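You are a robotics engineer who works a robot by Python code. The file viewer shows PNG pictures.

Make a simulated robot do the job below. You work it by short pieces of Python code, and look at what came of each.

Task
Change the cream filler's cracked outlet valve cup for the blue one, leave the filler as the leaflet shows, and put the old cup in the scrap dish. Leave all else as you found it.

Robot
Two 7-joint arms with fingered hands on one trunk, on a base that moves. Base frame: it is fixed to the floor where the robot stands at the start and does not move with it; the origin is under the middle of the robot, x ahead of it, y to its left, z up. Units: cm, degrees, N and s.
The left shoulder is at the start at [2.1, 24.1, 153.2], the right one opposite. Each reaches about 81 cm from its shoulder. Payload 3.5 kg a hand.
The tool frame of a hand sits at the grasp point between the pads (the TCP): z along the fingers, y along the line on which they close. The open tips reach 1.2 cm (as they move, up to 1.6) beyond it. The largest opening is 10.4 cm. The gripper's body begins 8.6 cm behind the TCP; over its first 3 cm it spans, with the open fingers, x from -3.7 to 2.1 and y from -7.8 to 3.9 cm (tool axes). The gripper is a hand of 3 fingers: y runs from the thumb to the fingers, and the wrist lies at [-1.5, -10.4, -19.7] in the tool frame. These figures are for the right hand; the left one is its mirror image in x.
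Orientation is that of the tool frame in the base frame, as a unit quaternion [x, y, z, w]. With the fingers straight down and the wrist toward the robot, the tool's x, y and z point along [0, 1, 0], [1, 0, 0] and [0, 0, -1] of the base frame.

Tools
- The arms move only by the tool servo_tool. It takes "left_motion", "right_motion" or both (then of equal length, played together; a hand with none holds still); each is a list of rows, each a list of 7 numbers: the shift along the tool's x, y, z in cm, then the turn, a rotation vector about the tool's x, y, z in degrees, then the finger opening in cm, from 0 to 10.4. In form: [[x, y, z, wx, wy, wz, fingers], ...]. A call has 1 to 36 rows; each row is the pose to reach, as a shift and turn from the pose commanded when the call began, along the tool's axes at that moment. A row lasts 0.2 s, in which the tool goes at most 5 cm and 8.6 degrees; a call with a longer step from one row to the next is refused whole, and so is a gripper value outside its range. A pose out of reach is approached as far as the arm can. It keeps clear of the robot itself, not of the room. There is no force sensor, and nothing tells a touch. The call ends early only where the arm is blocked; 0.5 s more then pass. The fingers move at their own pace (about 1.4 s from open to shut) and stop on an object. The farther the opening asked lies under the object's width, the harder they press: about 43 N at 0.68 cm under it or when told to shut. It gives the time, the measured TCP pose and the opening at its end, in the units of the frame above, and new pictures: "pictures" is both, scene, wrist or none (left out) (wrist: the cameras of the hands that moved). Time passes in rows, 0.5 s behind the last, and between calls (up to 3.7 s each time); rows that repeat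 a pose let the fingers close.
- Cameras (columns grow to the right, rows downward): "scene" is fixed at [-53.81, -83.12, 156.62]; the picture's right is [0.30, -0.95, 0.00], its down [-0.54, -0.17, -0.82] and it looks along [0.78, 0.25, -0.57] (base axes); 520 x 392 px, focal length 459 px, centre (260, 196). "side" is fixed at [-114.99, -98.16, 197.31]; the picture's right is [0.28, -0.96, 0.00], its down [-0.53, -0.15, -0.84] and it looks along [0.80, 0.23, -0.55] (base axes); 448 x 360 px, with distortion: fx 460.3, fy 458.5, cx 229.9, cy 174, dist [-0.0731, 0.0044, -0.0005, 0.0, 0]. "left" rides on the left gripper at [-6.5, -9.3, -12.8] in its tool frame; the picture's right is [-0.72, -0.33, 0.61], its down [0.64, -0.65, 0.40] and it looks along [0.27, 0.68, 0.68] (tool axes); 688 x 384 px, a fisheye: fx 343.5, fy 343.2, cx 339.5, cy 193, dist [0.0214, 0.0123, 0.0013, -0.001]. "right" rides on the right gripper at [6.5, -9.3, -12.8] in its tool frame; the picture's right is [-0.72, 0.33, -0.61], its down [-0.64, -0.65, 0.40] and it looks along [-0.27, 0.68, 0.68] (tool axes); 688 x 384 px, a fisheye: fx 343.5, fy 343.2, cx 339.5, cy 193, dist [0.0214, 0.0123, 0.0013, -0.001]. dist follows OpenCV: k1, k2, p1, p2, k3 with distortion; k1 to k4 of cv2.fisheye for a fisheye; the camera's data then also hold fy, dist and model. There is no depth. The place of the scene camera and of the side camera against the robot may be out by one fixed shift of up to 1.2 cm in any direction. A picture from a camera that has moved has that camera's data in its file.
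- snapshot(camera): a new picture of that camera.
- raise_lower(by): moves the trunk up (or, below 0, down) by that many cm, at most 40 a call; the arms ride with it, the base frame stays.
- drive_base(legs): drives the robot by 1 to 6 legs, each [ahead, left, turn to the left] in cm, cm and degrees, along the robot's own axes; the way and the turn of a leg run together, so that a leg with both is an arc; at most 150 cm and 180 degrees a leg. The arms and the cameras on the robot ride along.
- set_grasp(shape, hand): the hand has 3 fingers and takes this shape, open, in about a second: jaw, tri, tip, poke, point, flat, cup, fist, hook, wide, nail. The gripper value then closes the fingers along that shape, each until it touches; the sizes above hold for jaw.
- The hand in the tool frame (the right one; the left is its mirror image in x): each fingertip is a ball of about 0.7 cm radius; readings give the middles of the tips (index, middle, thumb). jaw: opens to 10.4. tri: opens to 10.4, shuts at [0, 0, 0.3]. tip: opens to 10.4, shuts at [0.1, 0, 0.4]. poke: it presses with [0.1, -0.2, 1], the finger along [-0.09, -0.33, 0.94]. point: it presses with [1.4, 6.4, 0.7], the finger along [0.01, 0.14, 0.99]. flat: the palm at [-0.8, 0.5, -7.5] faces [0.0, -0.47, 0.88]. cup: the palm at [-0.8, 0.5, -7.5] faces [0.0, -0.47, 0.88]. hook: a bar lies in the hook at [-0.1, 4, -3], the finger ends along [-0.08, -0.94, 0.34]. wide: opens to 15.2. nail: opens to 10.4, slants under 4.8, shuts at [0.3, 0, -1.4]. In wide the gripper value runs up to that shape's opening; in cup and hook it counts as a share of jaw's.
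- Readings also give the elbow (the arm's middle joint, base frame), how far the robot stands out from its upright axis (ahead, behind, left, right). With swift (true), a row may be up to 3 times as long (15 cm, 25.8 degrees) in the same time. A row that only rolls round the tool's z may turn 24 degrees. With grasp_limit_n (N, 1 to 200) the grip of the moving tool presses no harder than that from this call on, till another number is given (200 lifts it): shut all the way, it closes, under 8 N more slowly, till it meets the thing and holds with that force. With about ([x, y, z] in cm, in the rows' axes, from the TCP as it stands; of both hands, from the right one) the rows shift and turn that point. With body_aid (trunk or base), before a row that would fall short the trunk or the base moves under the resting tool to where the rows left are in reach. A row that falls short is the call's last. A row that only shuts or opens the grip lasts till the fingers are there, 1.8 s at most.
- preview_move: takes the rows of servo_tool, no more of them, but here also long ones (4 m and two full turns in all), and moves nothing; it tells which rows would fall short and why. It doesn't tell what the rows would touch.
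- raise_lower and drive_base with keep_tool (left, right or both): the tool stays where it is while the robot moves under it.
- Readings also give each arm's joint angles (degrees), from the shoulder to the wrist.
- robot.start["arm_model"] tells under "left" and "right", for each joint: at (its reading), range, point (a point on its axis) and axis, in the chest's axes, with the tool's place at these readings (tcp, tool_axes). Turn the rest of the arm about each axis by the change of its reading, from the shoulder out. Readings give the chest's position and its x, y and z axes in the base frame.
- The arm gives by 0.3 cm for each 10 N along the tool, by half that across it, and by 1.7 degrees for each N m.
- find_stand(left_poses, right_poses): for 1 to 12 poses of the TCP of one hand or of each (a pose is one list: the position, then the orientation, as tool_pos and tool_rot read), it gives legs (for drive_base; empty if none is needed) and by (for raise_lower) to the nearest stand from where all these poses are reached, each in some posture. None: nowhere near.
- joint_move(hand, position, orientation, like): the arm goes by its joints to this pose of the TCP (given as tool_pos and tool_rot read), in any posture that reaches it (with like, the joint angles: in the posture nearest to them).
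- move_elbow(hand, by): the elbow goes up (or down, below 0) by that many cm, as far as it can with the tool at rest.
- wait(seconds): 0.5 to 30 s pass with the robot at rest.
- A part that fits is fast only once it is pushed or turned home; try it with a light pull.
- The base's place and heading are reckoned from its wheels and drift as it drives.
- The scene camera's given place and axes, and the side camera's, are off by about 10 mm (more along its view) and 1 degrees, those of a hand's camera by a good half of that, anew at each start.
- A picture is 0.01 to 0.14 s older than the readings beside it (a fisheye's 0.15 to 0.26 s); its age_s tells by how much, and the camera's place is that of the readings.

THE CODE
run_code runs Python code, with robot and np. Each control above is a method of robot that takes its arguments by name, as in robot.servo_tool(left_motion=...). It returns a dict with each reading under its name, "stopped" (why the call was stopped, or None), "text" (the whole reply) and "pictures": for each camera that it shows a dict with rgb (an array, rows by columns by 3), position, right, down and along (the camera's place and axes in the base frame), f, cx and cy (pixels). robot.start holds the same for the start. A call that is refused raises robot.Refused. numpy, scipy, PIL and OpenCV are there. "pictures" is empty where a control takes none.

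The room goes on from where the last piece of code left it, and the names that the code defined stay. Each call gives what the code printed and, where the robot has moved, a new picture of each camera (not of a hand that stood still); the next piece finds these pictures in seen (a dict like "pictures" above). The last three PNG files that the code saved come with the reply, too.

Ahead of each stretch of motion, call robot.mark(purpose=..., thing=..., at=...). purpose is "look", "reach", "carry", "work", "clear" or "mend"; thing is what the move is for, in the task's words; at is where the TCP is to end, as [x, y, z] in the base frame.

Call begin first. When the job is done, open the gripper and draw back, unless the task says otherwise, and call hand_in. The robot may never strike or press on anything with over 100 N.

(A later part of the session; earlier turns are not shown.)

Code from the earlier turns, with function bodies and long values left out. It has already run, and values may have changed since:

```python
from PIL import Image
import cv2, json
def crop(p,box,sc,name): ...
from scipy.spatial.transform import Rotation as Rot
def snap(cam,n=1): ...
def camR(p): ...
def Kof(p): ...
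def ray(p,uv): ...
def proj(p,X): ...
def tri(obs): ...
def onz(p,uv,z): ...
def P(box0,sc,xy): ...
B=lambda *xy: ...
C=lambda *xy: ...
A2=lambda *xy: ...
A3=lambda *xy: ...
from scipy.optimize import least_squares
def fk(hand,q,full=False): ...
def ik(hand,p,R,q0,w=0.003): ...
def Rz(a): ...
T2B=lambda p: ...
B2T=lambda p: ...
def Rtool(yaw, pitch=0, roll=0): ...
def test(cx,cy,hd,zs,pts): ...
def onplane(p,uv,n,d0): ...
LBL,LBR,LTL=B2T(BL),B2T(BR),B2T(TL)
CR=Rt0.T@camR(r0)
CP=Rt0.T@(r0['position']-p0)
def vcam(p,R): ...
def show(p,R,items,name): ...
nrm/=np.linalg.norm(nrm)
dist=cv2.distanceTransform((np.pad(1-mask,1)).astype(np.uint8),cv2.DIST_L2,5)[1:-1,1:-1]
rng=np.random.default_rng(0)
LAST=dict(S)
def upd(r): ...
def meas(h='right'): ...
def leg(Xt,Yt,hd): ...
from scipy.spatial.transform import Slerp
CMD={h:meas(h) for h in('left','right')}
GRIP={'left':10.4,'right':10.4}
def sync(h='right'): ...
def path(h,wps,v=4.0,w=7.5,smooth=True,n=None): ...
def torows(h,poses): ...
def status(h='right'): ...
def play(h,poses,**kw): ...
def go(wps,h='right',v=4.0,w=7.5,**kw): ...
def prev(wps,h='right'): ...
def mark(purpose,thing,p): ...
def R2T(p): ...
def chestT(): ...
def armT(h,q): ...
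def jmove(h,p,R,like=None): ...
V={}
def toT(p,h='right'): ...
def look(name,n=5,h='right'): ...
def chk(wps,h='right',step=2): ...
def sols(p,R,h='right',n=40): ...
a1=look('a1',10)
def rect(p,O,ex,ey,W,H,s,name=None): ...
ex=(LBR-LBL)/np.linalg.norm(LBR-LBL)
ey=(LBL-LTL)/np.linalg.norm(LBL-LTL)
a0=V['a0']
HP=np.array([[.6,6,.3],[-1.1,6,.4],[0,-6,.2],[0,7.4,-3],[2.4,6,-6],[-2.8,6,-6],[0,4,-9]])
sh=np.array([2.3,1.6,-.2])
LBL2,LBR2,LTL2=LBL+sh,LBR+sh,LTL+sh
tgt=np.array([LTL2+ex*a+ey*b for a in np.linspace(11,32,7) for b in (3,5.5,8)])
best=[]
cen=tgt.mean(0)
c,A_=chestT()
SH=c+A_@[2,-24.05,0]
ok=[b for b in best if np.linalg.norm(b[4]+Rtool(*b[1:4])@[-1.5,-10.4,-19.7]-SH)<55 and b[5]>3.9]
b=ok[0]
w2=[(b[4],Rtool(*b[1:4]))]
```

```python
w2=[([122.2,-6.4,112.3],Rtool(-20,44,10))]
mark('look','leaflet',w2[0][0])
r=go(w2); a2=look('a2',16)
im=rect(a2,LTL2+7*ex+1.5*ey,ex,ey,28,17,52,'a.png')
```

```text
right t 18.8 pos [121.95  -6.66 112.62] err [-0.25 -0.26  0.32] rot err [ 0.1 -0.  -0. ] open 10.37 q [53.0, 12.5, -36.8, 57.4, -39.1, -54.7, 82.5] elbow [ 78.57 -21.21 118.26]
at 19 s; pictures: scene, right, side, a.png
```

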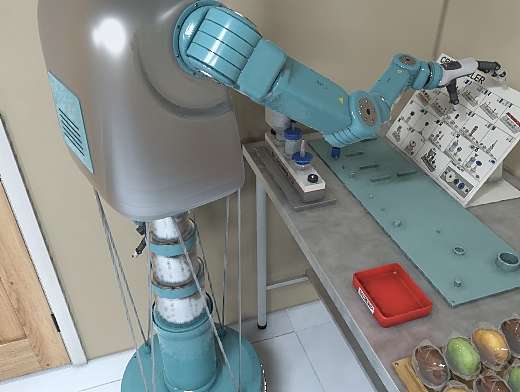

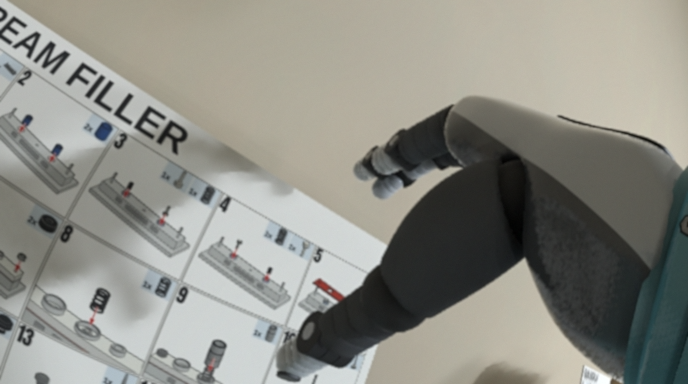

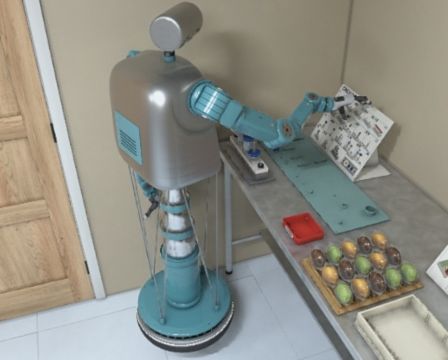

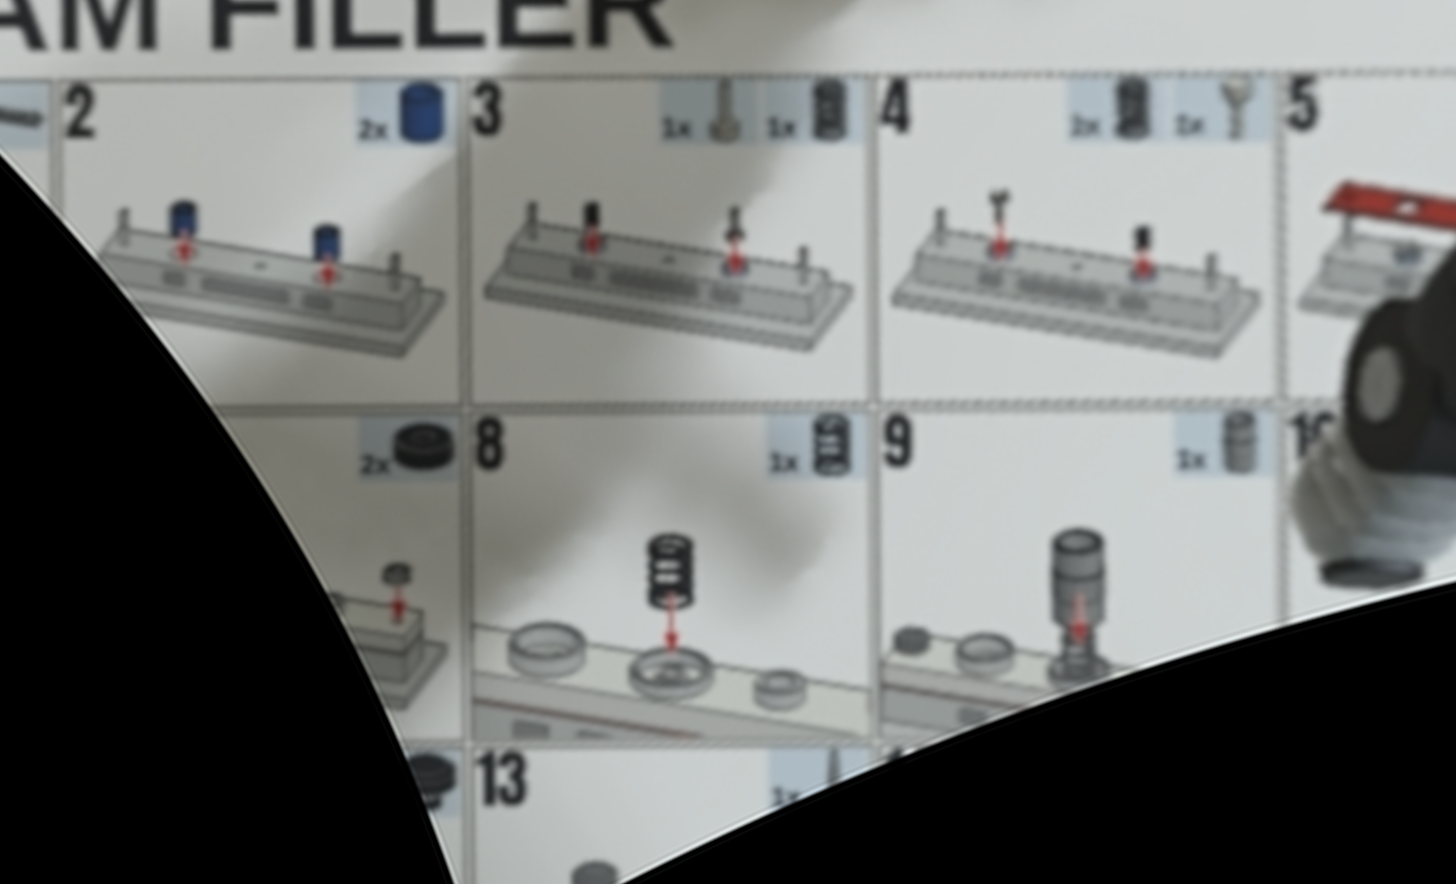

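```python
w=[([100,4,106],Rtool(15))]
chk(w)
mark('reach','cream filler',w[0][0])
r=go(w); b1=look('b1',8); crop(b1,(0,0,400,384),3,'a.png')
```

```text
0 [119.4  -5.1 111.5] e 0.01 q [ 50.  14. -37.  66. -30. -58.  73.] elb [ 78. -22. 117.] wr [ 99.  -4. 120.] cam [105.   3. 116.]
2 [113.9  -2.5 109.9] e 0.01 q [ 47.  16. -37.  80. -15. -68.  58.] elb [ 77. -24. 116.] wr [ 95.  -3. 122.] cam [100.   4. 117.]
4 [1.083e+02 1.000e-01 1.084e+02] e 0.0 q [ 46.  16. -38.  87.  -2. -77.  49.] elb [ 77. -24. 115.] wr [ 93.  -2. 124.] cam [ 95.   6. 118.]
6 [102.8   2.7 106.8] e 0.0 q [ 46.  14. -38.  90.   8. -86.  42.] elb [ 76. -23. 115.] wr [ 91.  -1. 125.] cam [ 91.   7. 119.]
7 [100.   4. 106.] e 0.0 q [ 46.  13. -38.  91.  12. -89.  40.] elb [ 76. -22. 115.] wr [ 90.  -0. 126.] cam [ 90.   8. 119.]
right t 20.8 pos [ 99.56   3.94 105.86] err [-0.44 -0.06 -0.14] rot err [ 0.   0.  -0.1] open 10.37 q [44.9, 12.5, -37.6, 91.7, 11.7, -89.8, 39.6] elbow [ 75.81 -21.67 114.85]
at 21 s; pictures: scene, right, side, a.png
```

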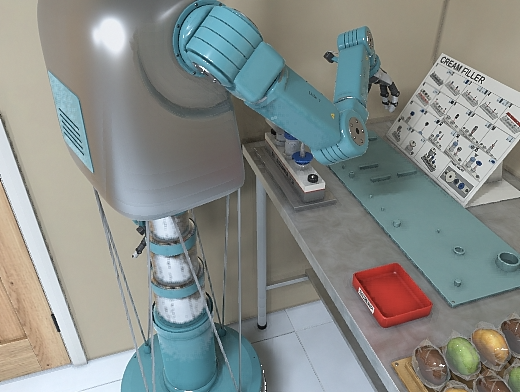

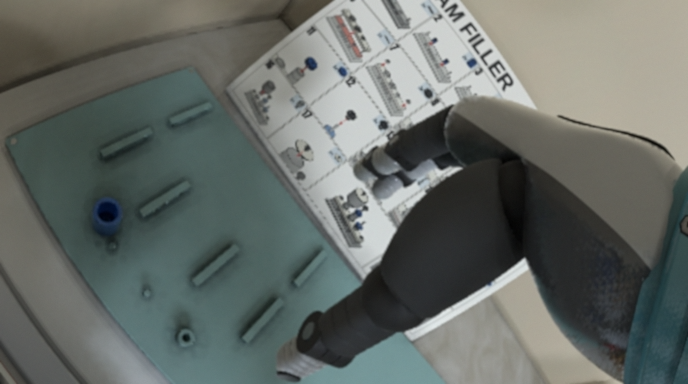

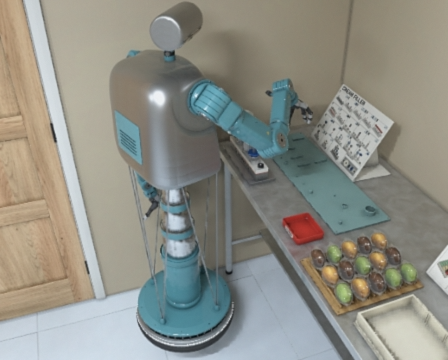

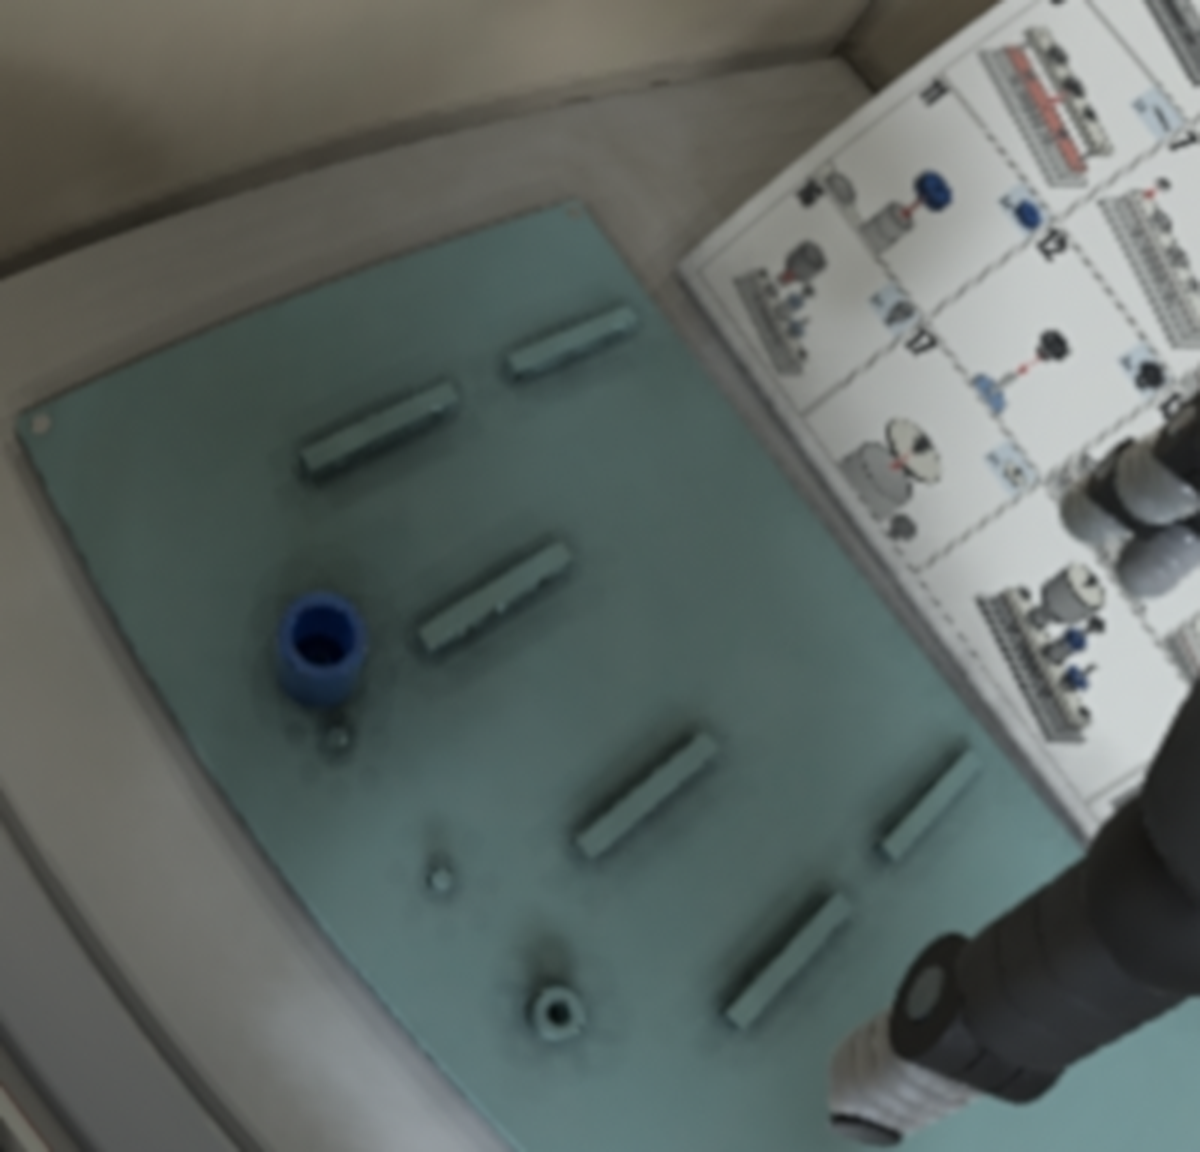

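```python
r=robot.snapshot(camera='right'); print(r['text']); print(r.keys())
p=toT(r['pictures']['right']); print(p['position'],b1['position'],b1['tool'][0]+b1['tool'][1]@CP, p['along'],b1['along'])
d=cv2.phaseCorrelate(cv2.cvtColor(p['rgb'][:300,:340],cv2.COLOR_RGB2GRAY).astype(np.float32),cv2.cvtColor(b1['rgb'][:300,:340],cv2.COLOR_RGB2GRAY).astype(np.float32));print(d)
```

```text
taken
dict_keys(['stopped', 'text', 'taken', 'pictures'])
[ 89.21772584   7.72963103 118.82      ] [ 89.21772584   7.72963103 118.82      ] [ 89.09061904   7.73222191 118.72809305] [ 0.73113801 -0.08279745 -0.6771    ] [ 0.73113801 -0.08279745 -0.6771    ]
((0.0016553328842974224, 0.005037510597475148), 1.0013720454463253)
at 21 s; pictures: none, as the robot has not moved
```

```python
r=upd(robot.wait(seconds=0.5)); status(); print(LAST['chest position'],LAST['chest axes'])
p=look('b1b',4); print(p['position'],b1['position'],p['tool'][0]+p['tool'][1]@CP, p['along'],b1['along'])
d=cv2.phaseCorrelate(cv2.cvtColor(p['rgb'][:300,:340],cv2.COLOR_RGB2GRAY).astype(np.float32),cv2.cvtColor(b1['rgb'][:300,:340],cv2.COLOR_RGB2GRAY).astype(np.float32));print(d)
```

```text
right t 21.3 pos [ 99.6    3.93 105.89] err [-0.4  -0.07 -0.11] rot err [ 0.   0.  -0.1] open 10.37 q [45.0, 12.5, -37.5, 91.6, 11.7, -89.8, 39.7] elbow [ 75.81 -21.67 114.85]
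[24.53, -36.95, 135.4] [[0.8143, -0.5791, -0.04], [0.5795, 0.815, 0.0001], [0.0325, -0.0232, 0.9992]]
[ 89.27362848   7.73828521 118.85      ] [ 89.21772584   7.72963103 118.82      ] [ 89.12663997   7.73064295 118.75809305] [ 0.73082107 -0.08306117 -0.6774    ] [ 0.73113801 -0.08279745 -0.6771    ]
((-3.358589004439807, 1.3603461154733054), 0.9797280296043114)
at 21 s; pictures: scene, side
```

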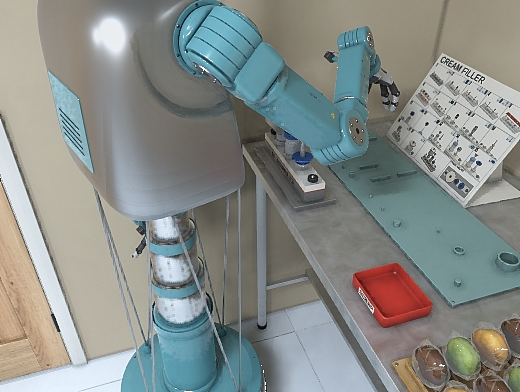

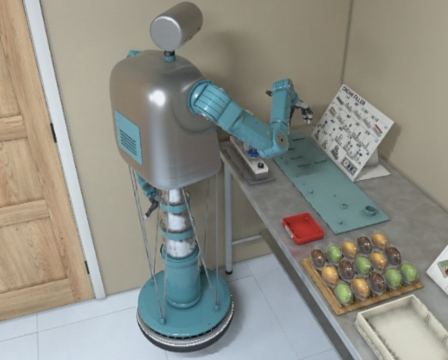

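```python
def path(h,wps,v=4.0,w=7.5,ease=True):
    p0,R0=CMD[h]; Ps=[p0];Rs=[R0];Gs=[GRIP[h]]
    for wp in wps:
        Ps.append(Ps[-1] if wp[0] is None else np.array(wp[0],float)); Rs.append(Rs[-1] if len(wp)<2 or wp[1] is None else wp[1]); Gs.append(Gs[-1] if len(wp)<3 or wp[2] is None else wp[2])
    T=[0]
    for i in range(1,len(Ps)):
        vv=wps[i-1][3] if len(wps[i-1])>3 else v
        T.append(T[-1]+max(np.linalg.norm(Ps[i]-Ps[i-1])/vv,np.degrees(Rot.from_matrix(Rs[i-1].T@Rs[i]).magnitude())/w,1e-3))
    L=T[-1]
    if ease and L>1.5:
        N=max(0,int(np.ceil(L-1.35))); st=np.r_[.6,np.ones(N),.55,.17,.03]
    elif ease: st=np.r_[.55,.37,.08]
    else: st=np.ones(max(1,int(np.ceil(L-1e-6))))
    ts=np.cumsum(st)/st.sum()*L; sl=Slerp(T,Rot.from_matrix(Rs)); Pa=np.array(Ps)
    return [(np.array([np.interp(t,T,Pa[:,k]) for k in range(3)]),sl(min(t,L)).as_matrix(),float(np.interp(t,T,Gs))) for t in ts]
def go(wps,h='right',v=4.0,w=7.5,fresh=True,ease=True,**kw):
    if fresh: sync(h)
    return play(h,path(h,wps,v,w,ease),**kw)
del V['b1']; b1=V['b1b']
F=lambda y,z,x=81:[x,y,z]
def circ(c,r,n=24): a=np.linspace(0,2*np.pi,n,endpoint=False); return np.array(c)+r*np.c_[np.cos(a),np.sin(a),0*a]
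def box(x0,x1,y0,y1,z): return np.array([[x,y,z] for x in(x0,x1) for y in np.linspace(y0,y1,20)]+[[x,y,z] for y in(y0,y1) for x in np.linspace(x0,x1,6)])
model=[(box(78.4,83.6,-4,26,94.5),(255,255,255)),(circ(F(-2,95.5),1.2),(0,0,0)),(circ(F(24,95.5),1.2),(0,0,0)),(circ(F(18,108.5),4.6),(100,100,100)),(circ(F(11,103),2.5),(0,0,255)),(circ(F(11,109),2),(0,0,0)),(circ(F(4,98.5),2.9),(0,0,255)),(np.array([[96,-7,88.5],[96,-13,88.5]]),(0,160,0))]
w=[([92,-6,105],Rtool(38)),([84,-7,105],Rtool(58))]
show(*w[-1],model,'a.png'); chk(w)
```

```text
0 [ 98.6   2.3 105.8] e 0.0 q [ 42.  16. -37.  97.  15. -90.  37.] elb [ 76. -24. 114.] wr [ 89.  -3. 126.] cam [ 88.   5. 119.]
2 [ 94.   -3.5 105.3] e 0.0 q [ 32.  29. -32. 114.  27. -87.  27.] elb [ 73. -32. 113.] wr [ 86. -10. 125.] cam [ 83.  -3. 118.]
4 [ 88.9  -6.4 105. ] e 0.0 q [ 24.  39. -29. 125.  38. -82.  18.] elb [ 70. -38. 114.] wr [ 83. -15. 125.] cam [ 78.  -9. 118.]
6 [ 84.6  -6.9 105. ] e 0.0 q [ 20.  44. -28. 131.  45. -79.  12.] elb [ 69. -40. 114.] wr [ 80. -16. 125.] cam [ 74. -11. 118.]
8 [ 84.  -7. 105.] e 0.0 q [ 20.  44. -28. 132.  46. -79.  11.] elb [ 69. -40. 115.] wr [ 80. -17. 125.] cam [ 74. -11. 118.]
at 21 s; pictures: a.png
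```

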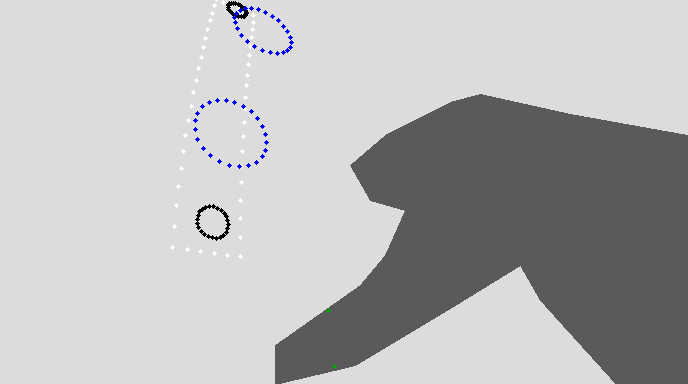

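```python
def multi(poses,name,items=None):
    ims=[]
    for p,R in poses:
        show(p,R,items or model,'t.png'); ims.append(np.array(Image.open('t.png'))[:,:480])
    while len(ims)%2: ims.append(ims[-1]*0)
    Image.fromarray(np.vstack([np.hstack(ims[i:i+2]) for i in range(0,len(ims),2)])).save(name)
import os
multi([([86,-4,108],Rtool(70,15)),([80,-2,109],Rtool(30,10)),([78,4,113],Rtool(15,0)),([79,14,114],Rtool(20,-8))],'a.png'); os.remove('t.png')
```

```text
at 21 s; pictures: a.png
```

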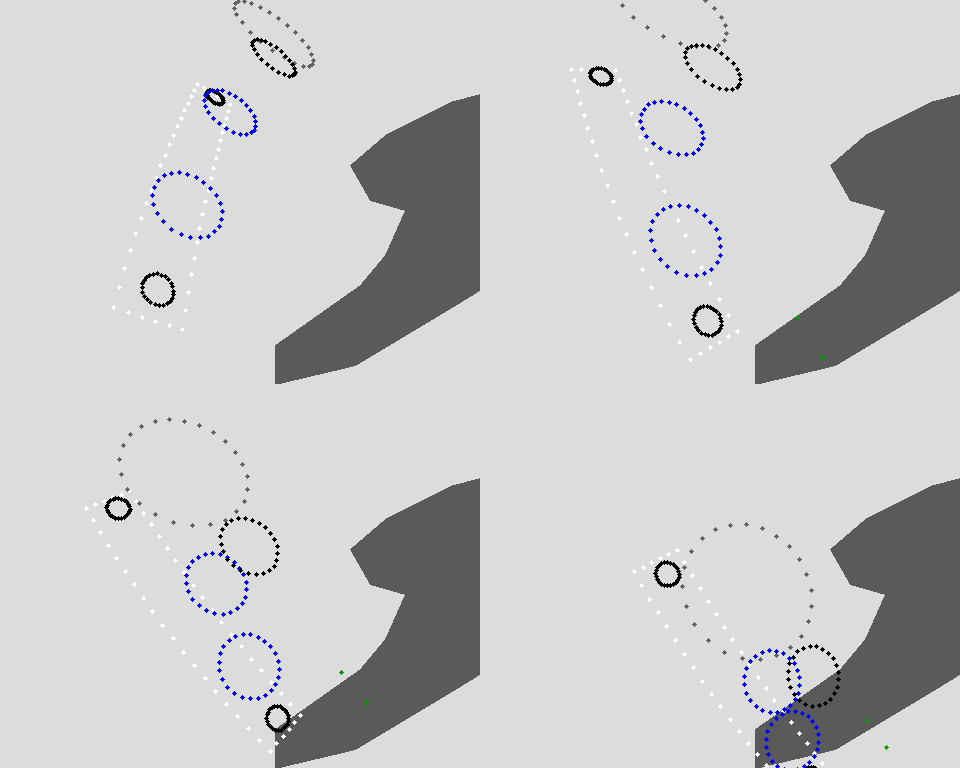

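```python
w=[([86,-5,108],Rtool(55,15))]
mark('reach','cream filler hopper',w[0][0])
r=go(w); c1=look('c1',8); crop(c1,(60,0,400,384),3,'a.png')
```

```text
right t 23.3 pos [ 86.55  -5.03 107.94] err [ 0.55 -0.03 -0.06] rot err [ 0.1 -0.2  0.3] open 10.37 q [15.3, 47.0, -24.6, 133.7, 41.4, -62.5, 14.3] elbow [ 67.47 -42.25 114.8 ]
at 23 s; pictures: scene, right, side, a.png
```

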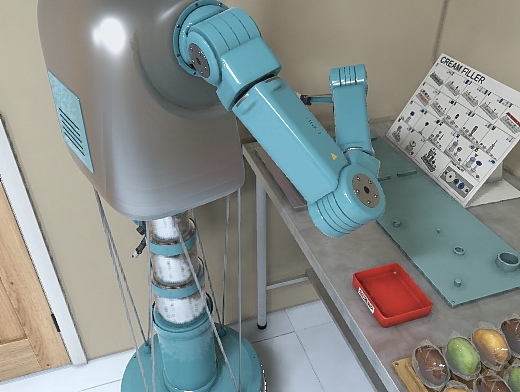

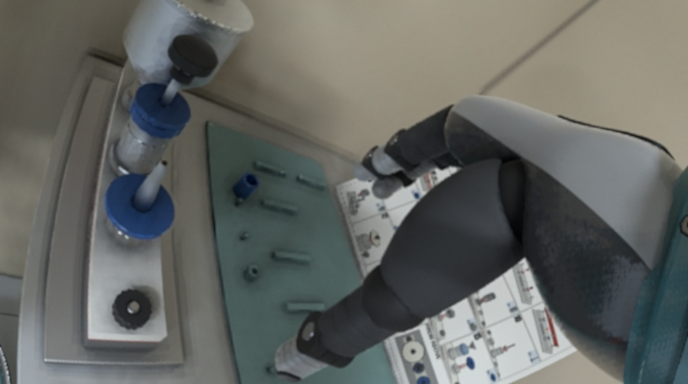

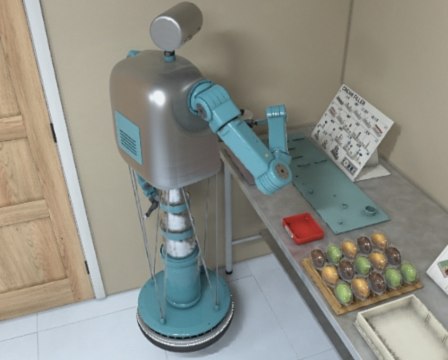

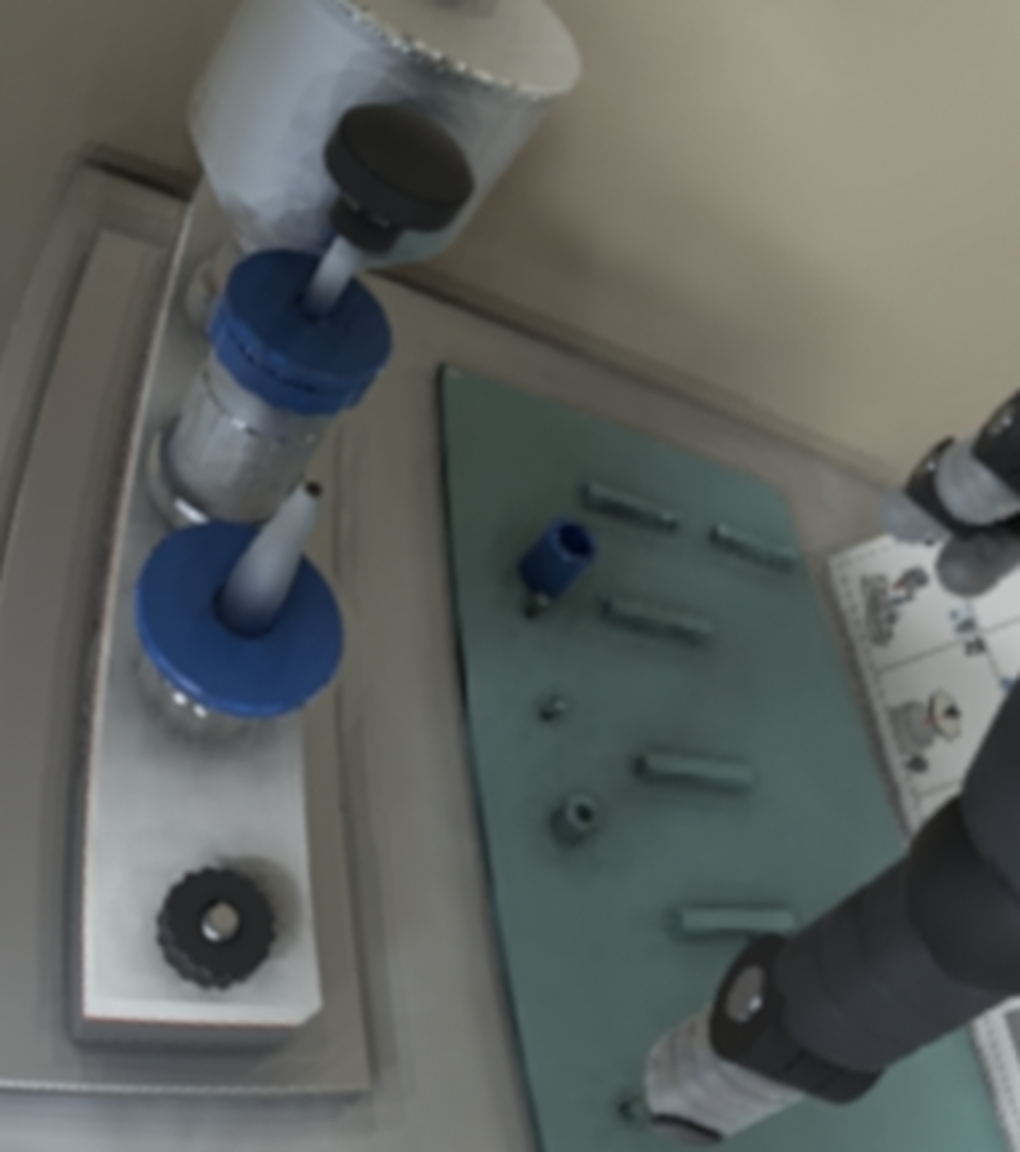

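```python
w=[([79,3,113.5],Rtool(20,3))]
chk(w)
r=go(w); c2=look('c2',8); crop(c2,(60,0,400,384),3,'a.png')
```

```text
0 [ 85.2  -4.1 108.6] e 0.01 q [ 16.  43. -26. 137.  35. -70.  21.] elb [ 68. -40. 114.] wr [ 77. -17. 125.] cam [ 73.  -9. 119.]
2 [ 82.6  -1.1 110.7] e 0.34 q [ 25.  28. -36. 141.  19. -96.  35.] elb [ 70. -32. 111.] wr [ 73. -11. 128.] cam [ 70.  -3. 122.]
4 [ 80.    1.9 112.7] e 0.08 q [  55.   28.  -64.  140.   26. -112.   73.] elb [ 79. -28. 119.] wr [ 70.  -5. 131.] cam [ 68.   3. 125.]
6 [ 79.    3.  113.5] e 0.01 q [  71.   26.  -78.  137.   37. -112.   92.] elb [ 83. -26. 126.] wr [ 69.  -2. 133.] cam [ 68.   6. 126.]
7 [ 79.    3.  113.5] e 0.0 q [  72.   26.  -78.  137.   37. -112.   93.] elb [ 83. -26. 126.] wr [ 69.  -2. 133.] cam [ 68.   6. 126.]
right t 25.3 pos [ 79.03   3.1  113.56] err [0.03 0.1  0.06] rot err [0.2 0.1 0.2] open 10.37 q [67.9, 24.6, -74.1, 137.0, 35.1, -114.5, 88.9] elbow [ 81.91 -25.24 124.16]
at 25 s; pictures: scene, right, side, a.png
```

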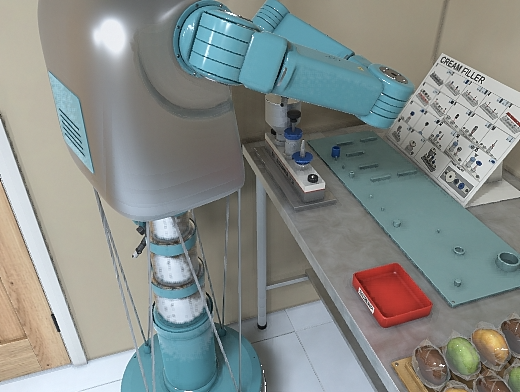

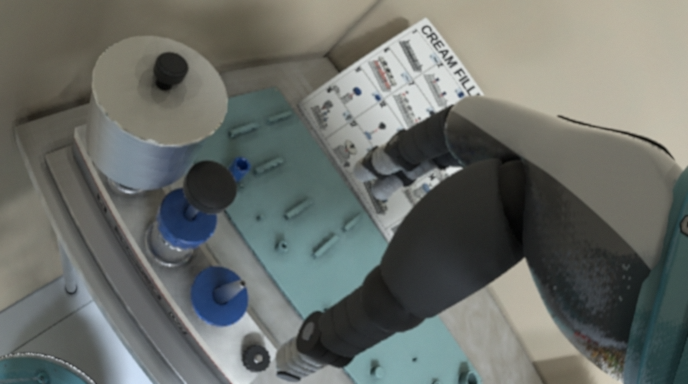

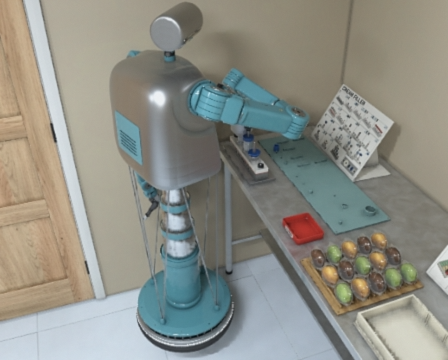

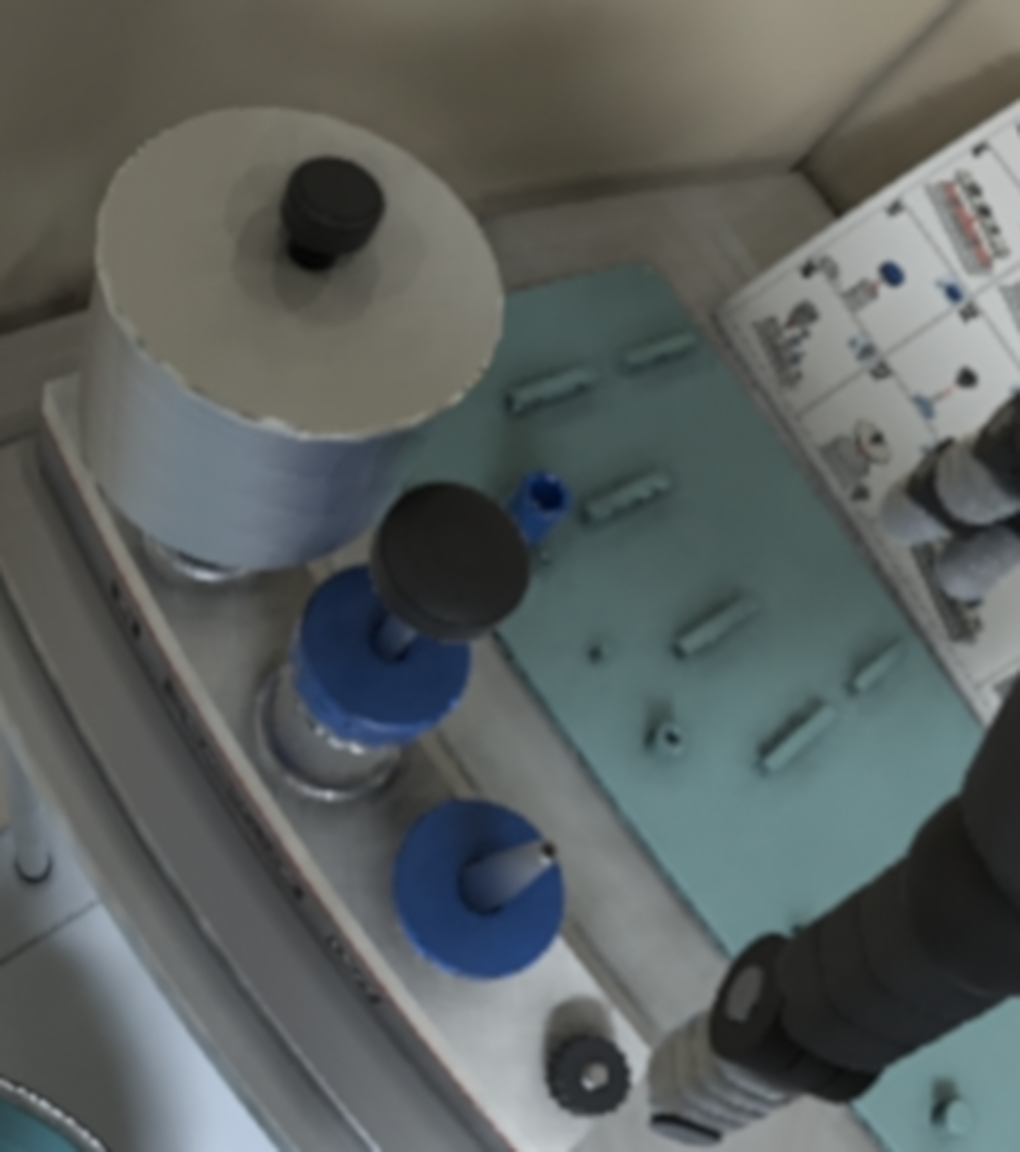

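```python
crop(b1,(0,0,400,384),3,'a.png'); crop(a0,(0,0,400,384),3,'b.png')
Q=lambda x,y:P((60,0),3,(x,y)); Q0=lambda x,y:P((0,0),3,(x,y))
for n,o in dict(
 noz=[(c1,Q(313,489)),(c2,Q(548,851))],
 stud=[(c1,Q(222,919)),(c2,Q(597,1075))],
 pknob=[(c1,Q(406,153)),(c2,Q(455,553))],
 flange=[(c1,Q(240,617)),(c2,Q(480,886))],
 cap=[(c1,Q(310,312)),(c2,Q(388,642))],
 cup=[(c1,Q(572,543)),(c2,Q(546,493))],
 tube=[(c1,Q(583,813)),(c2,Q(672,738))],
 foot=[(c1,Q(103,230)),(c2,Q(-38,455))],
 tab=[(c1,Q(85,163)),(c2,Q(-128,378))]).items(): print(n,*tri(o))
```

```text
noz [ 80.29   4.32 101.66] [array([ 3.1, -0.5]), array([-1.9,  1.9])]
stud [80.43 -2.85 94.55] [array([ 3. , -0.7]), array([-1.4,  1.7])]
pknob [ 80.11  11.24 106.35] [array([ 2.9, -0.4]), array([-2.4,  1.9])]
flange [80.36  4.39 96.42] [array([ 3.5, -0.6]), array([-2. ,  2.2])]
cap [ 80.2   11.32 100.85] [array([ 3.4, -0.5]), array([-2.6,  2.3])]
cup [96.47 16.51 90.22] [array([ 1.9, -0.4]), array([-1.5,  1.1])]
tube [95.59  4.22 88.87] [array([ 1.5, -0.3]), array([-1. ,  0.8])]
foot [74.34 28.43 88.19] [array([ 3.6, -0.3]), array([-3. ,  2.9])]
tab [72.22 33.78 87.41] [array([ 2.8, -0.2]), array([-2.5,  2.3])]
at 25 s; pictures: a.png, b.png
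```

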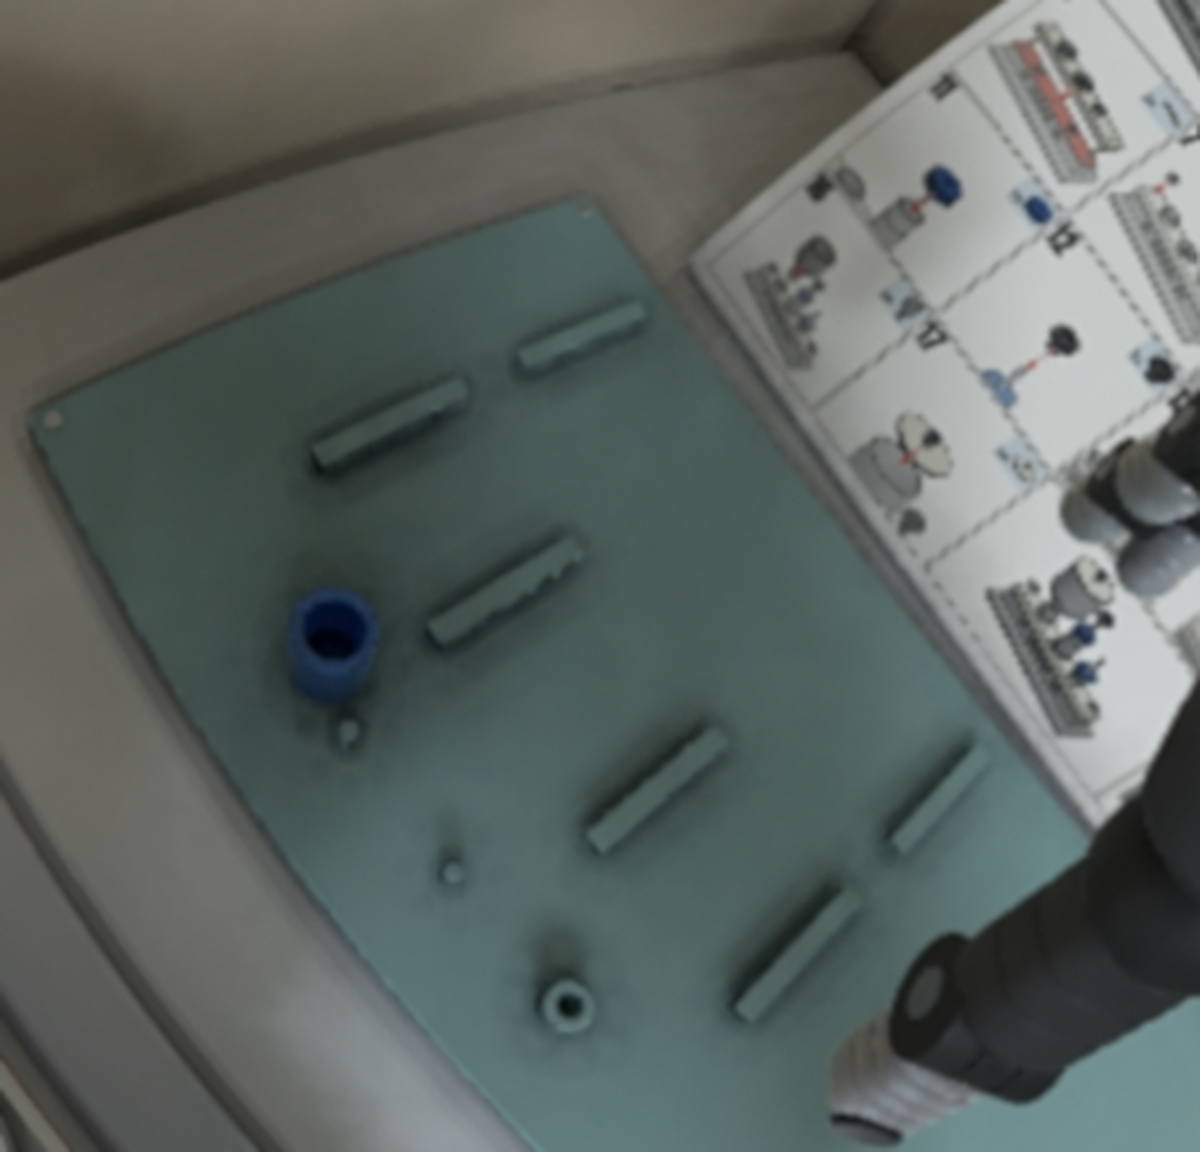

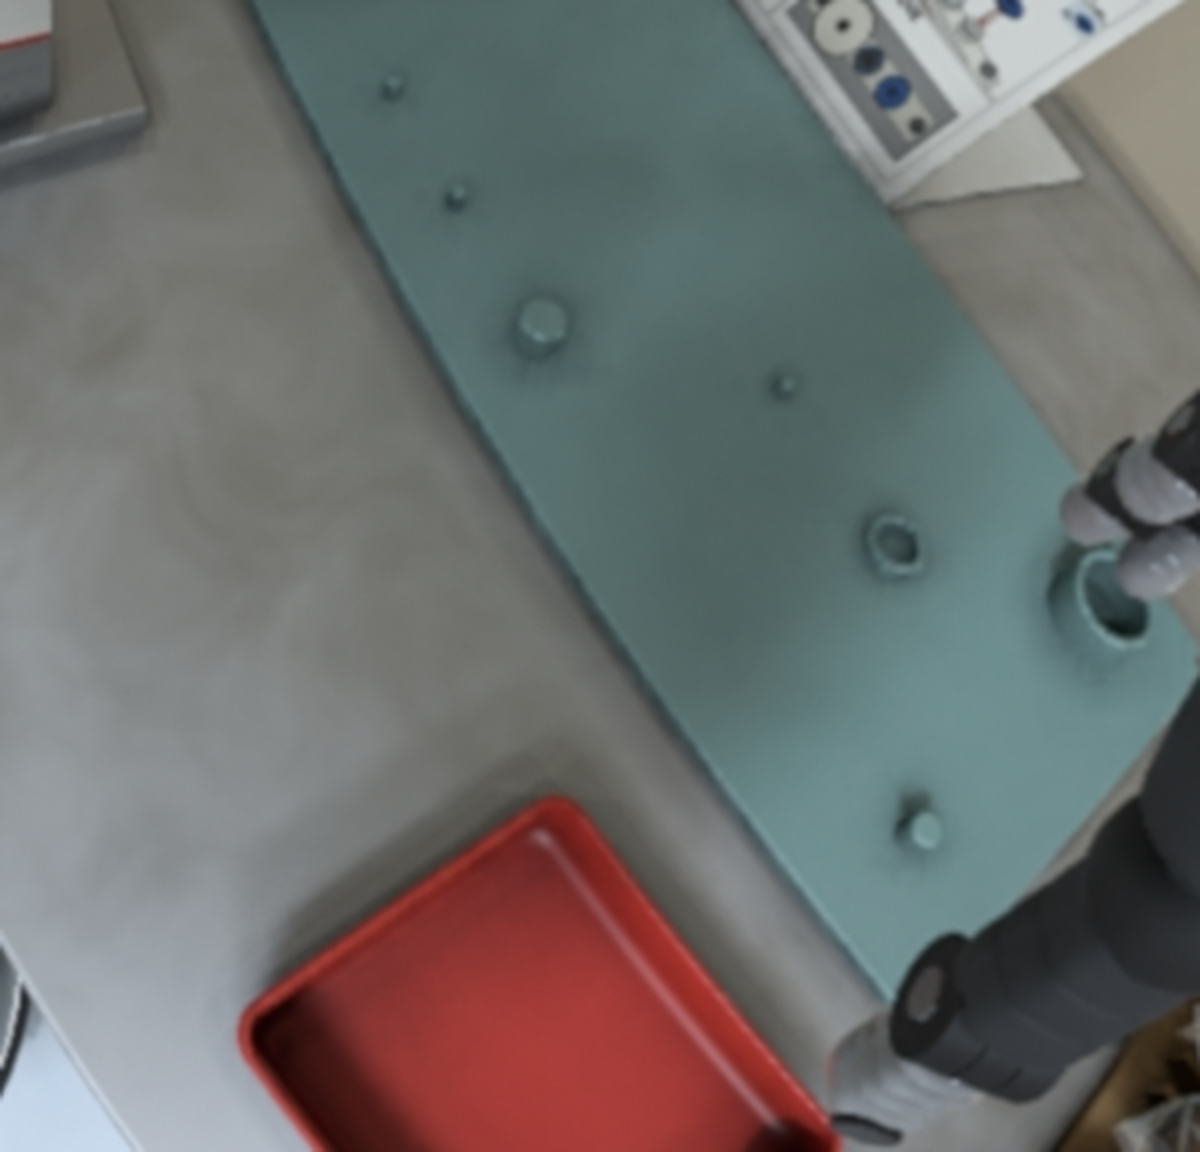

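```python
for k,p in V.items():
    t,R=p['tool']; print(k,(R.T@(p['position']-t)).round(3),np.degrees(Rot.from_matrix(CR.T@R.T@camR(p)).as_rotvec()).round(3))
def zoom(items,half=14,sc=10,name='z.png',cols=5,gain=True):
    tiles=[]
    for it in items:
        p,uv=it[0],np.array(it[1],float); n=2*half*sc
        M=np.array([[1/sc,0,uv[0]-(n/2-.5)/sc],[0,1/sc,uv[1]-(n/2-.5)/sc]])
        im=cv2.warpAffine(p['rgb'],M,(n,n),flags=cv2.INTER_CUBIC|cv2.WARP_INVERSE_MAP)
        if gain:
            lo,hi=np.percentile(im,[.3,99.7]); im=np.clip((im.astype(float)-lo*.8)/(hi-lo*.8+1e-6)*255,0,255).astype(np.uint8)
        im=np.ascontiguousarray(im); c=n//2
        for d in(-1,1): cv2.line(im,(c+d*4,c),(c+d*12,c),(255,255,0),1);cv2.line(im,(c,c+d*4),(c,c+d*12),(255,255,0),1)
        if len(it)>2:
            for u in np.array(it[2]).reshape(-1,2): cv2.circle(im,tuple(int(round(a)) for a in (u-uv)*sc+n/2-.5),1,(255,0,0),-1)
        tiles.append(im)
    while len(tiles)%cols and len(tiles)>cols: tiles.append(tiles[0]*0)
    Image.fromarray(np.vstack([np.hstack(tiles[i:i+cols]) for i in range(0,len(tiles),cols)])).save(name)
OBS={'noz':{'c1':Q(313,489),'c2':Q(548,851)},'stud':{'c1':Q(222,919),'c2':Q(597,1075)},
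'cup':{'c1':Q(572,543),'c2':Q(546,493),'b1b':Q0(335,629)},'tube':{'c1':Q(583,813),'c2':Q(672,738),'b1b':Q0(569,1005)},
'mathole':{'c1':Q(453,373),'b1b':Q0(53,419)},'blue11':{'c2':Q(891,273),'b1b':Q0(943,185)},'knob12':{'c2':Q(966,378),'b1b':Q0(1063,340)},
'bigpeg':{'c2':Q(957,1114),'a0':Q0(543,318)},'smallpeg':{'c2':(414.5,359),'a0':Q0(787,383)},
'topknob':{'c1':(414,351),'a0':Q0(842,25)},'topblue':{'c1':(424.5,381),'a0':Q0(892,90)},'lidknob':{'c1':Q(950,718),'c2':Q(875,438),'b1b':Q0(932,438)},
'peg2':{'c1':Q(558,703),'c2':Q(598,650),'b1b':Q0(452,873)},'leafBL':{'c1':Q(829,556),'c2':Q(720,307),'b1b':Q0(692,262)}}
it=[(V[v],uv) for n in OBS for v,uv in OBS[n].items()]; print([(i,n,v) for i,(n,v) in enumerate((n,v) for n in OBS for v in OBS[n])])
zoom(it,10,10,'a.png',7)
```

```text
a0 [  6.441  -9.251 -12.833] [ 0.049 -0.061  0.099]
a1 [  6.592  -9.1   -12.943] [ 0.056 -0.139  0.097]
a2 [  6.517  -9.147 -12.651] [-0.077 -0.033  0.088]
b1b [  6.328  -9.004 -12.96 ] [ 0.038 -0.045  0.022]
c1 [  6.606  -9.282 -12.927] [-0.197 -0.281  0.057]
c2 [  6.529  -9.191 -12.88 ] [-0.11  -0.051  0.196]
[(0, 'noz', 'c1'), (1, 'noz', 'c2'), (2, 'stud', 'c1'), (3, 'stud', 'c2'), (4, 'cup', 'c1'), (5, 'cup', 'c2'), (6, 'cup', 'b1b'), (7, 'tube', 'c1'), (8, 'tube', 'c2'), (9, 'tube', 'b1b'), (10, 'mathole', 'c1'), (11, 'mathole', 'b1b'), (12, 'blue11', 'c2'), (13, 'blue11', 'b1b'), (14, 'knob12', 'c2'), (15, 'knob12', 'b1b'), (16, 'bigpeg', 'c2'), (17, 'bigpeg', 'a0'), (18, 'smallpeg', 'c2'), (19, 'smallpeg', 'a0'), (20, 'topknob', 'c1'), (21, 'topknob', 'a0'), (22, 'topblue', 'c1'), (23, 'topblue', 'a0'), (24, 'lidknob', 'c1'), (25, 'lidknob', 'c2'), (26, 'lidknob', 'b1b'), (27, 'peg2', 'c1'), (28, 'peg2', 'c2'), (29, 'peg2', 'b1b'), (30, 'leafBL', 'c1'), (31, 'leafBL', 'c2'), (32, 'leafBL',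 'b1b')]
at 25 s; pictures: a.png
```

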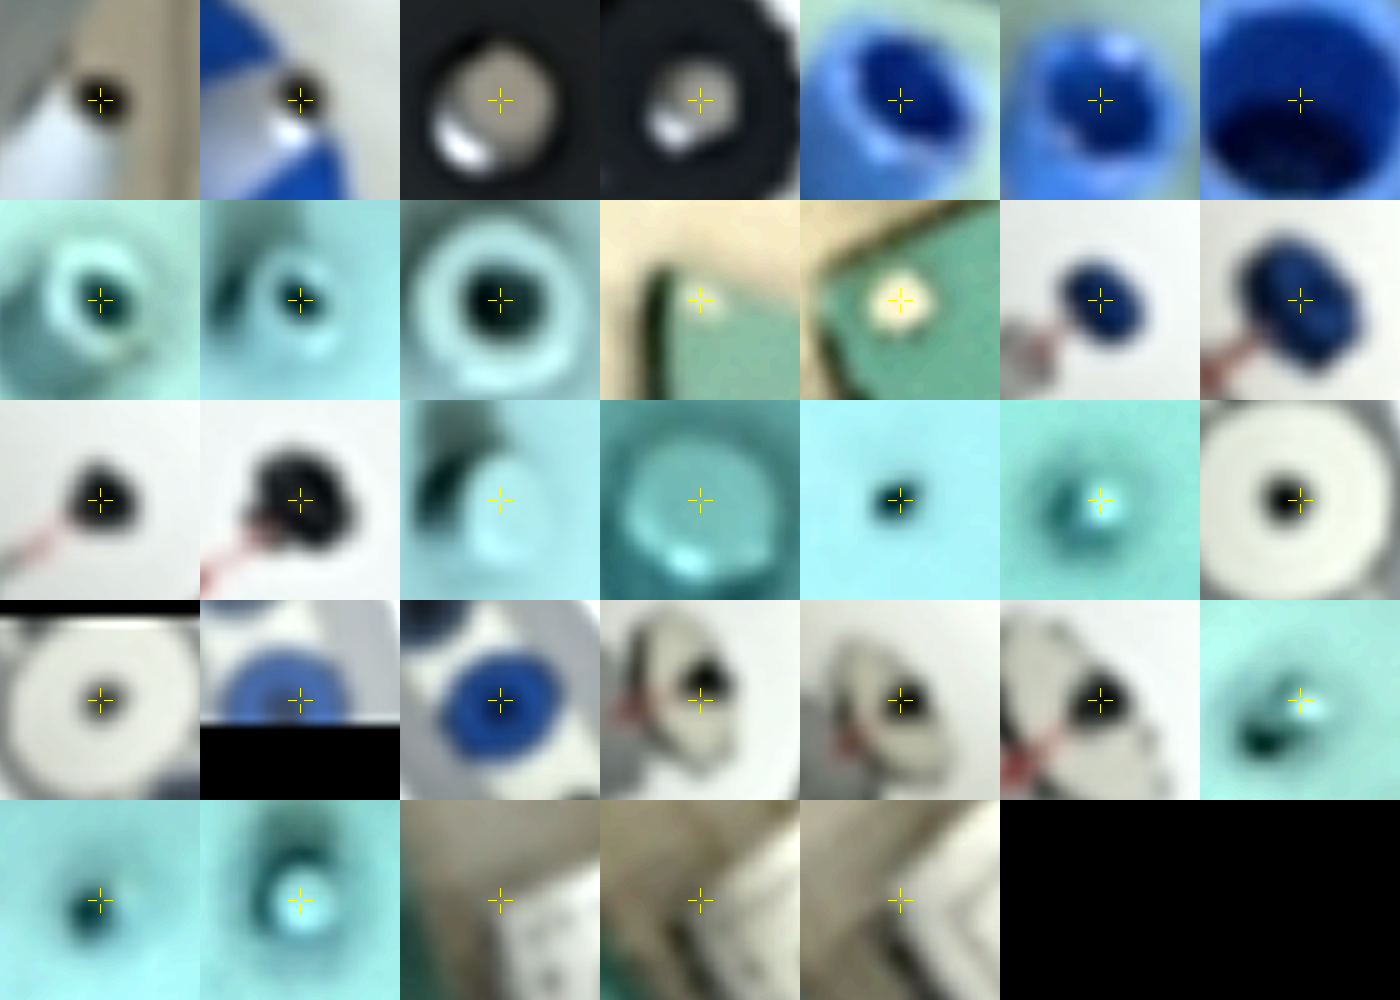

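```python
def adj(n,v,dx,dy): OBS[n][v]=np.array(OBS[n][v],float)+[dx/10,dy/10]
adj('noz','c1',2,-2);adj('noz','c2',2,-4);adj('stud','c1',3,-4);adj('stud','c2',2,-4);adj('cup','c1',10,-8);adj('cup','c2',5,0);adj('cup','b1b',0,2);adj('tube','c1',2,0);adj('tube','b1b',4,2)
adj('mathole','b1b',-2,1);adj('blue11','c2',2,2);adj('blue11','b1b',0,2);adj('knob12','c2',2,0);adj('knob12','b1b',0,0);adj('bigpeg','c2',5,5);adj('bigpeg','a0',0,5)
adj('topknob','c1',-15,0);adj('topknob','a0',4,1);adj('topblue','c1',-15,8);adj('topblue','a0',0,6);adj('lidknob','c1',3,-22);adj('lidknob','c2',4,-2)
for n in('smallpeg','peg2','leafBL'): OBS.pop(n)
def corr(p,x,src='cam'):
    q=dict(p)
    if src=='cam': R=camR(p); o=p['position']
    else: t,Rt=p['tool']; R=Rt@CR; o=t+Rt@CP
    M=R@Rot.from_rotvec(np.radians(x[3:6])).as_matrix()
    q.update(position=o+R@x[:3],right=M[:,0],down=M[:,1],along=M[:,2]); return q
def BA(src,pv=0.0,verbose=True):
    names=list(OBS); vs=sorted({v for n in OBS for v in OBS[n]})
    X0=np.array([tri([(V[v],uv) for v,uv in OBS[n].items()])[0] for n in names])
    def f(z):
        x=z[:6];X=z[6:6+X0.size].reshape(-1,3);D=z[6+X0.size:].reshape(-1,6); cs={v:corr(V[v],x+D[i]*pv,src) for i,v in enumerate(vs)}
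        r=[(proj(cs[v],X[i])-uv)/.4 for i,n in enumerate(names) for v,uv in OBS[n].items()]
        return np.r_[np.ravel(r),x[:3]/.4,x[3:]/.5,D.ravel()]
    s=least_squares(f,np.r_[np.zeros(6),X0.ravel(),np.zeros(6*len(vs))],loss='soft_l1',f_scale=2)
    m=sum(len(OBS[n]) for n in names)*2; cov=np.linalg.inv(s.jac.T@s.jac)
    print(src,'x',s.x[:6].round(2),'sd',np.sqrt(np.diag(cov))[:6].round(2),'rms px',(np.sqrt(np.mean(s.fun[:m]**2))*.4).round(2),'cost',s.cost.round(1))
    X=dict(zip(names,s.x[6:6+X0.size].reshape(-1,3).round(2)))
    if verbose: print(X)
    return s.x[:6],X
xc,Xc=BA('cam'); xt,Xt=BA('tool')
```

```text
cam x [-0.13  0.56 -0.53 -0.58  0.83 -0.07] sd [0.36 0.14 0.22 0.1  0.17 0.06] rms px 0.14 cost 6.4
{'noz': array([ 80.2 ,   3.5 , 101.36]), 'stud': array([80.24, -3.79, 94.45]), 'cup': array([96.6 , 15.37, 90.2 ]), 'tube': array([95.62,  3.07, 88.74]), 'mathole': array([92.89, 26.96, 87.37]), 'blue11': array([123.89,  17.99,  96.47]), 'knob12': array([124.12,   9.93,  96.26]), 'bigpeg': array([ 95.42, -20.42,  88.74]), 'topknob': array([118.5 ,  -9.66,  90.6 ]), 'topblue': array([118.14, -14.49,  90.69]), 'lidknob': array([120.13,  10.05,  90.87])}
tool x [-0.22  0.04 -0.27 -0.63  0.24  0.16] sd [0.36 0.14 0.22 0.11 0.18 0.06] rms px 0.24 cost 9.4
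{'noz': array([ 80.31,   4.03, 101.56]), 'stud': array([80.36, -3.18, 94.61]), 'cup': array([96.51, 15.91, 90.38]), 'tube': array([95.57,  3.73, 88.87]), 'mathole': array([92.82, 27.45, 87.6 ]), 'blue11': array([124.04,  18.64,  96.1 ]), 'knob12': array([123.39,  10.5 ,  96.39]), 'bigpeg': array([ 95.74, -19.76,  88.48]), 'topknob': array([119.09,  -8.85,  90.17]), 'topblue': array([118.72, -13.73,  90.26]), 'lidknob': array([119.66,  10.64,  91.01])}
at 25 s; pictures: none, as the robot has not moved
```

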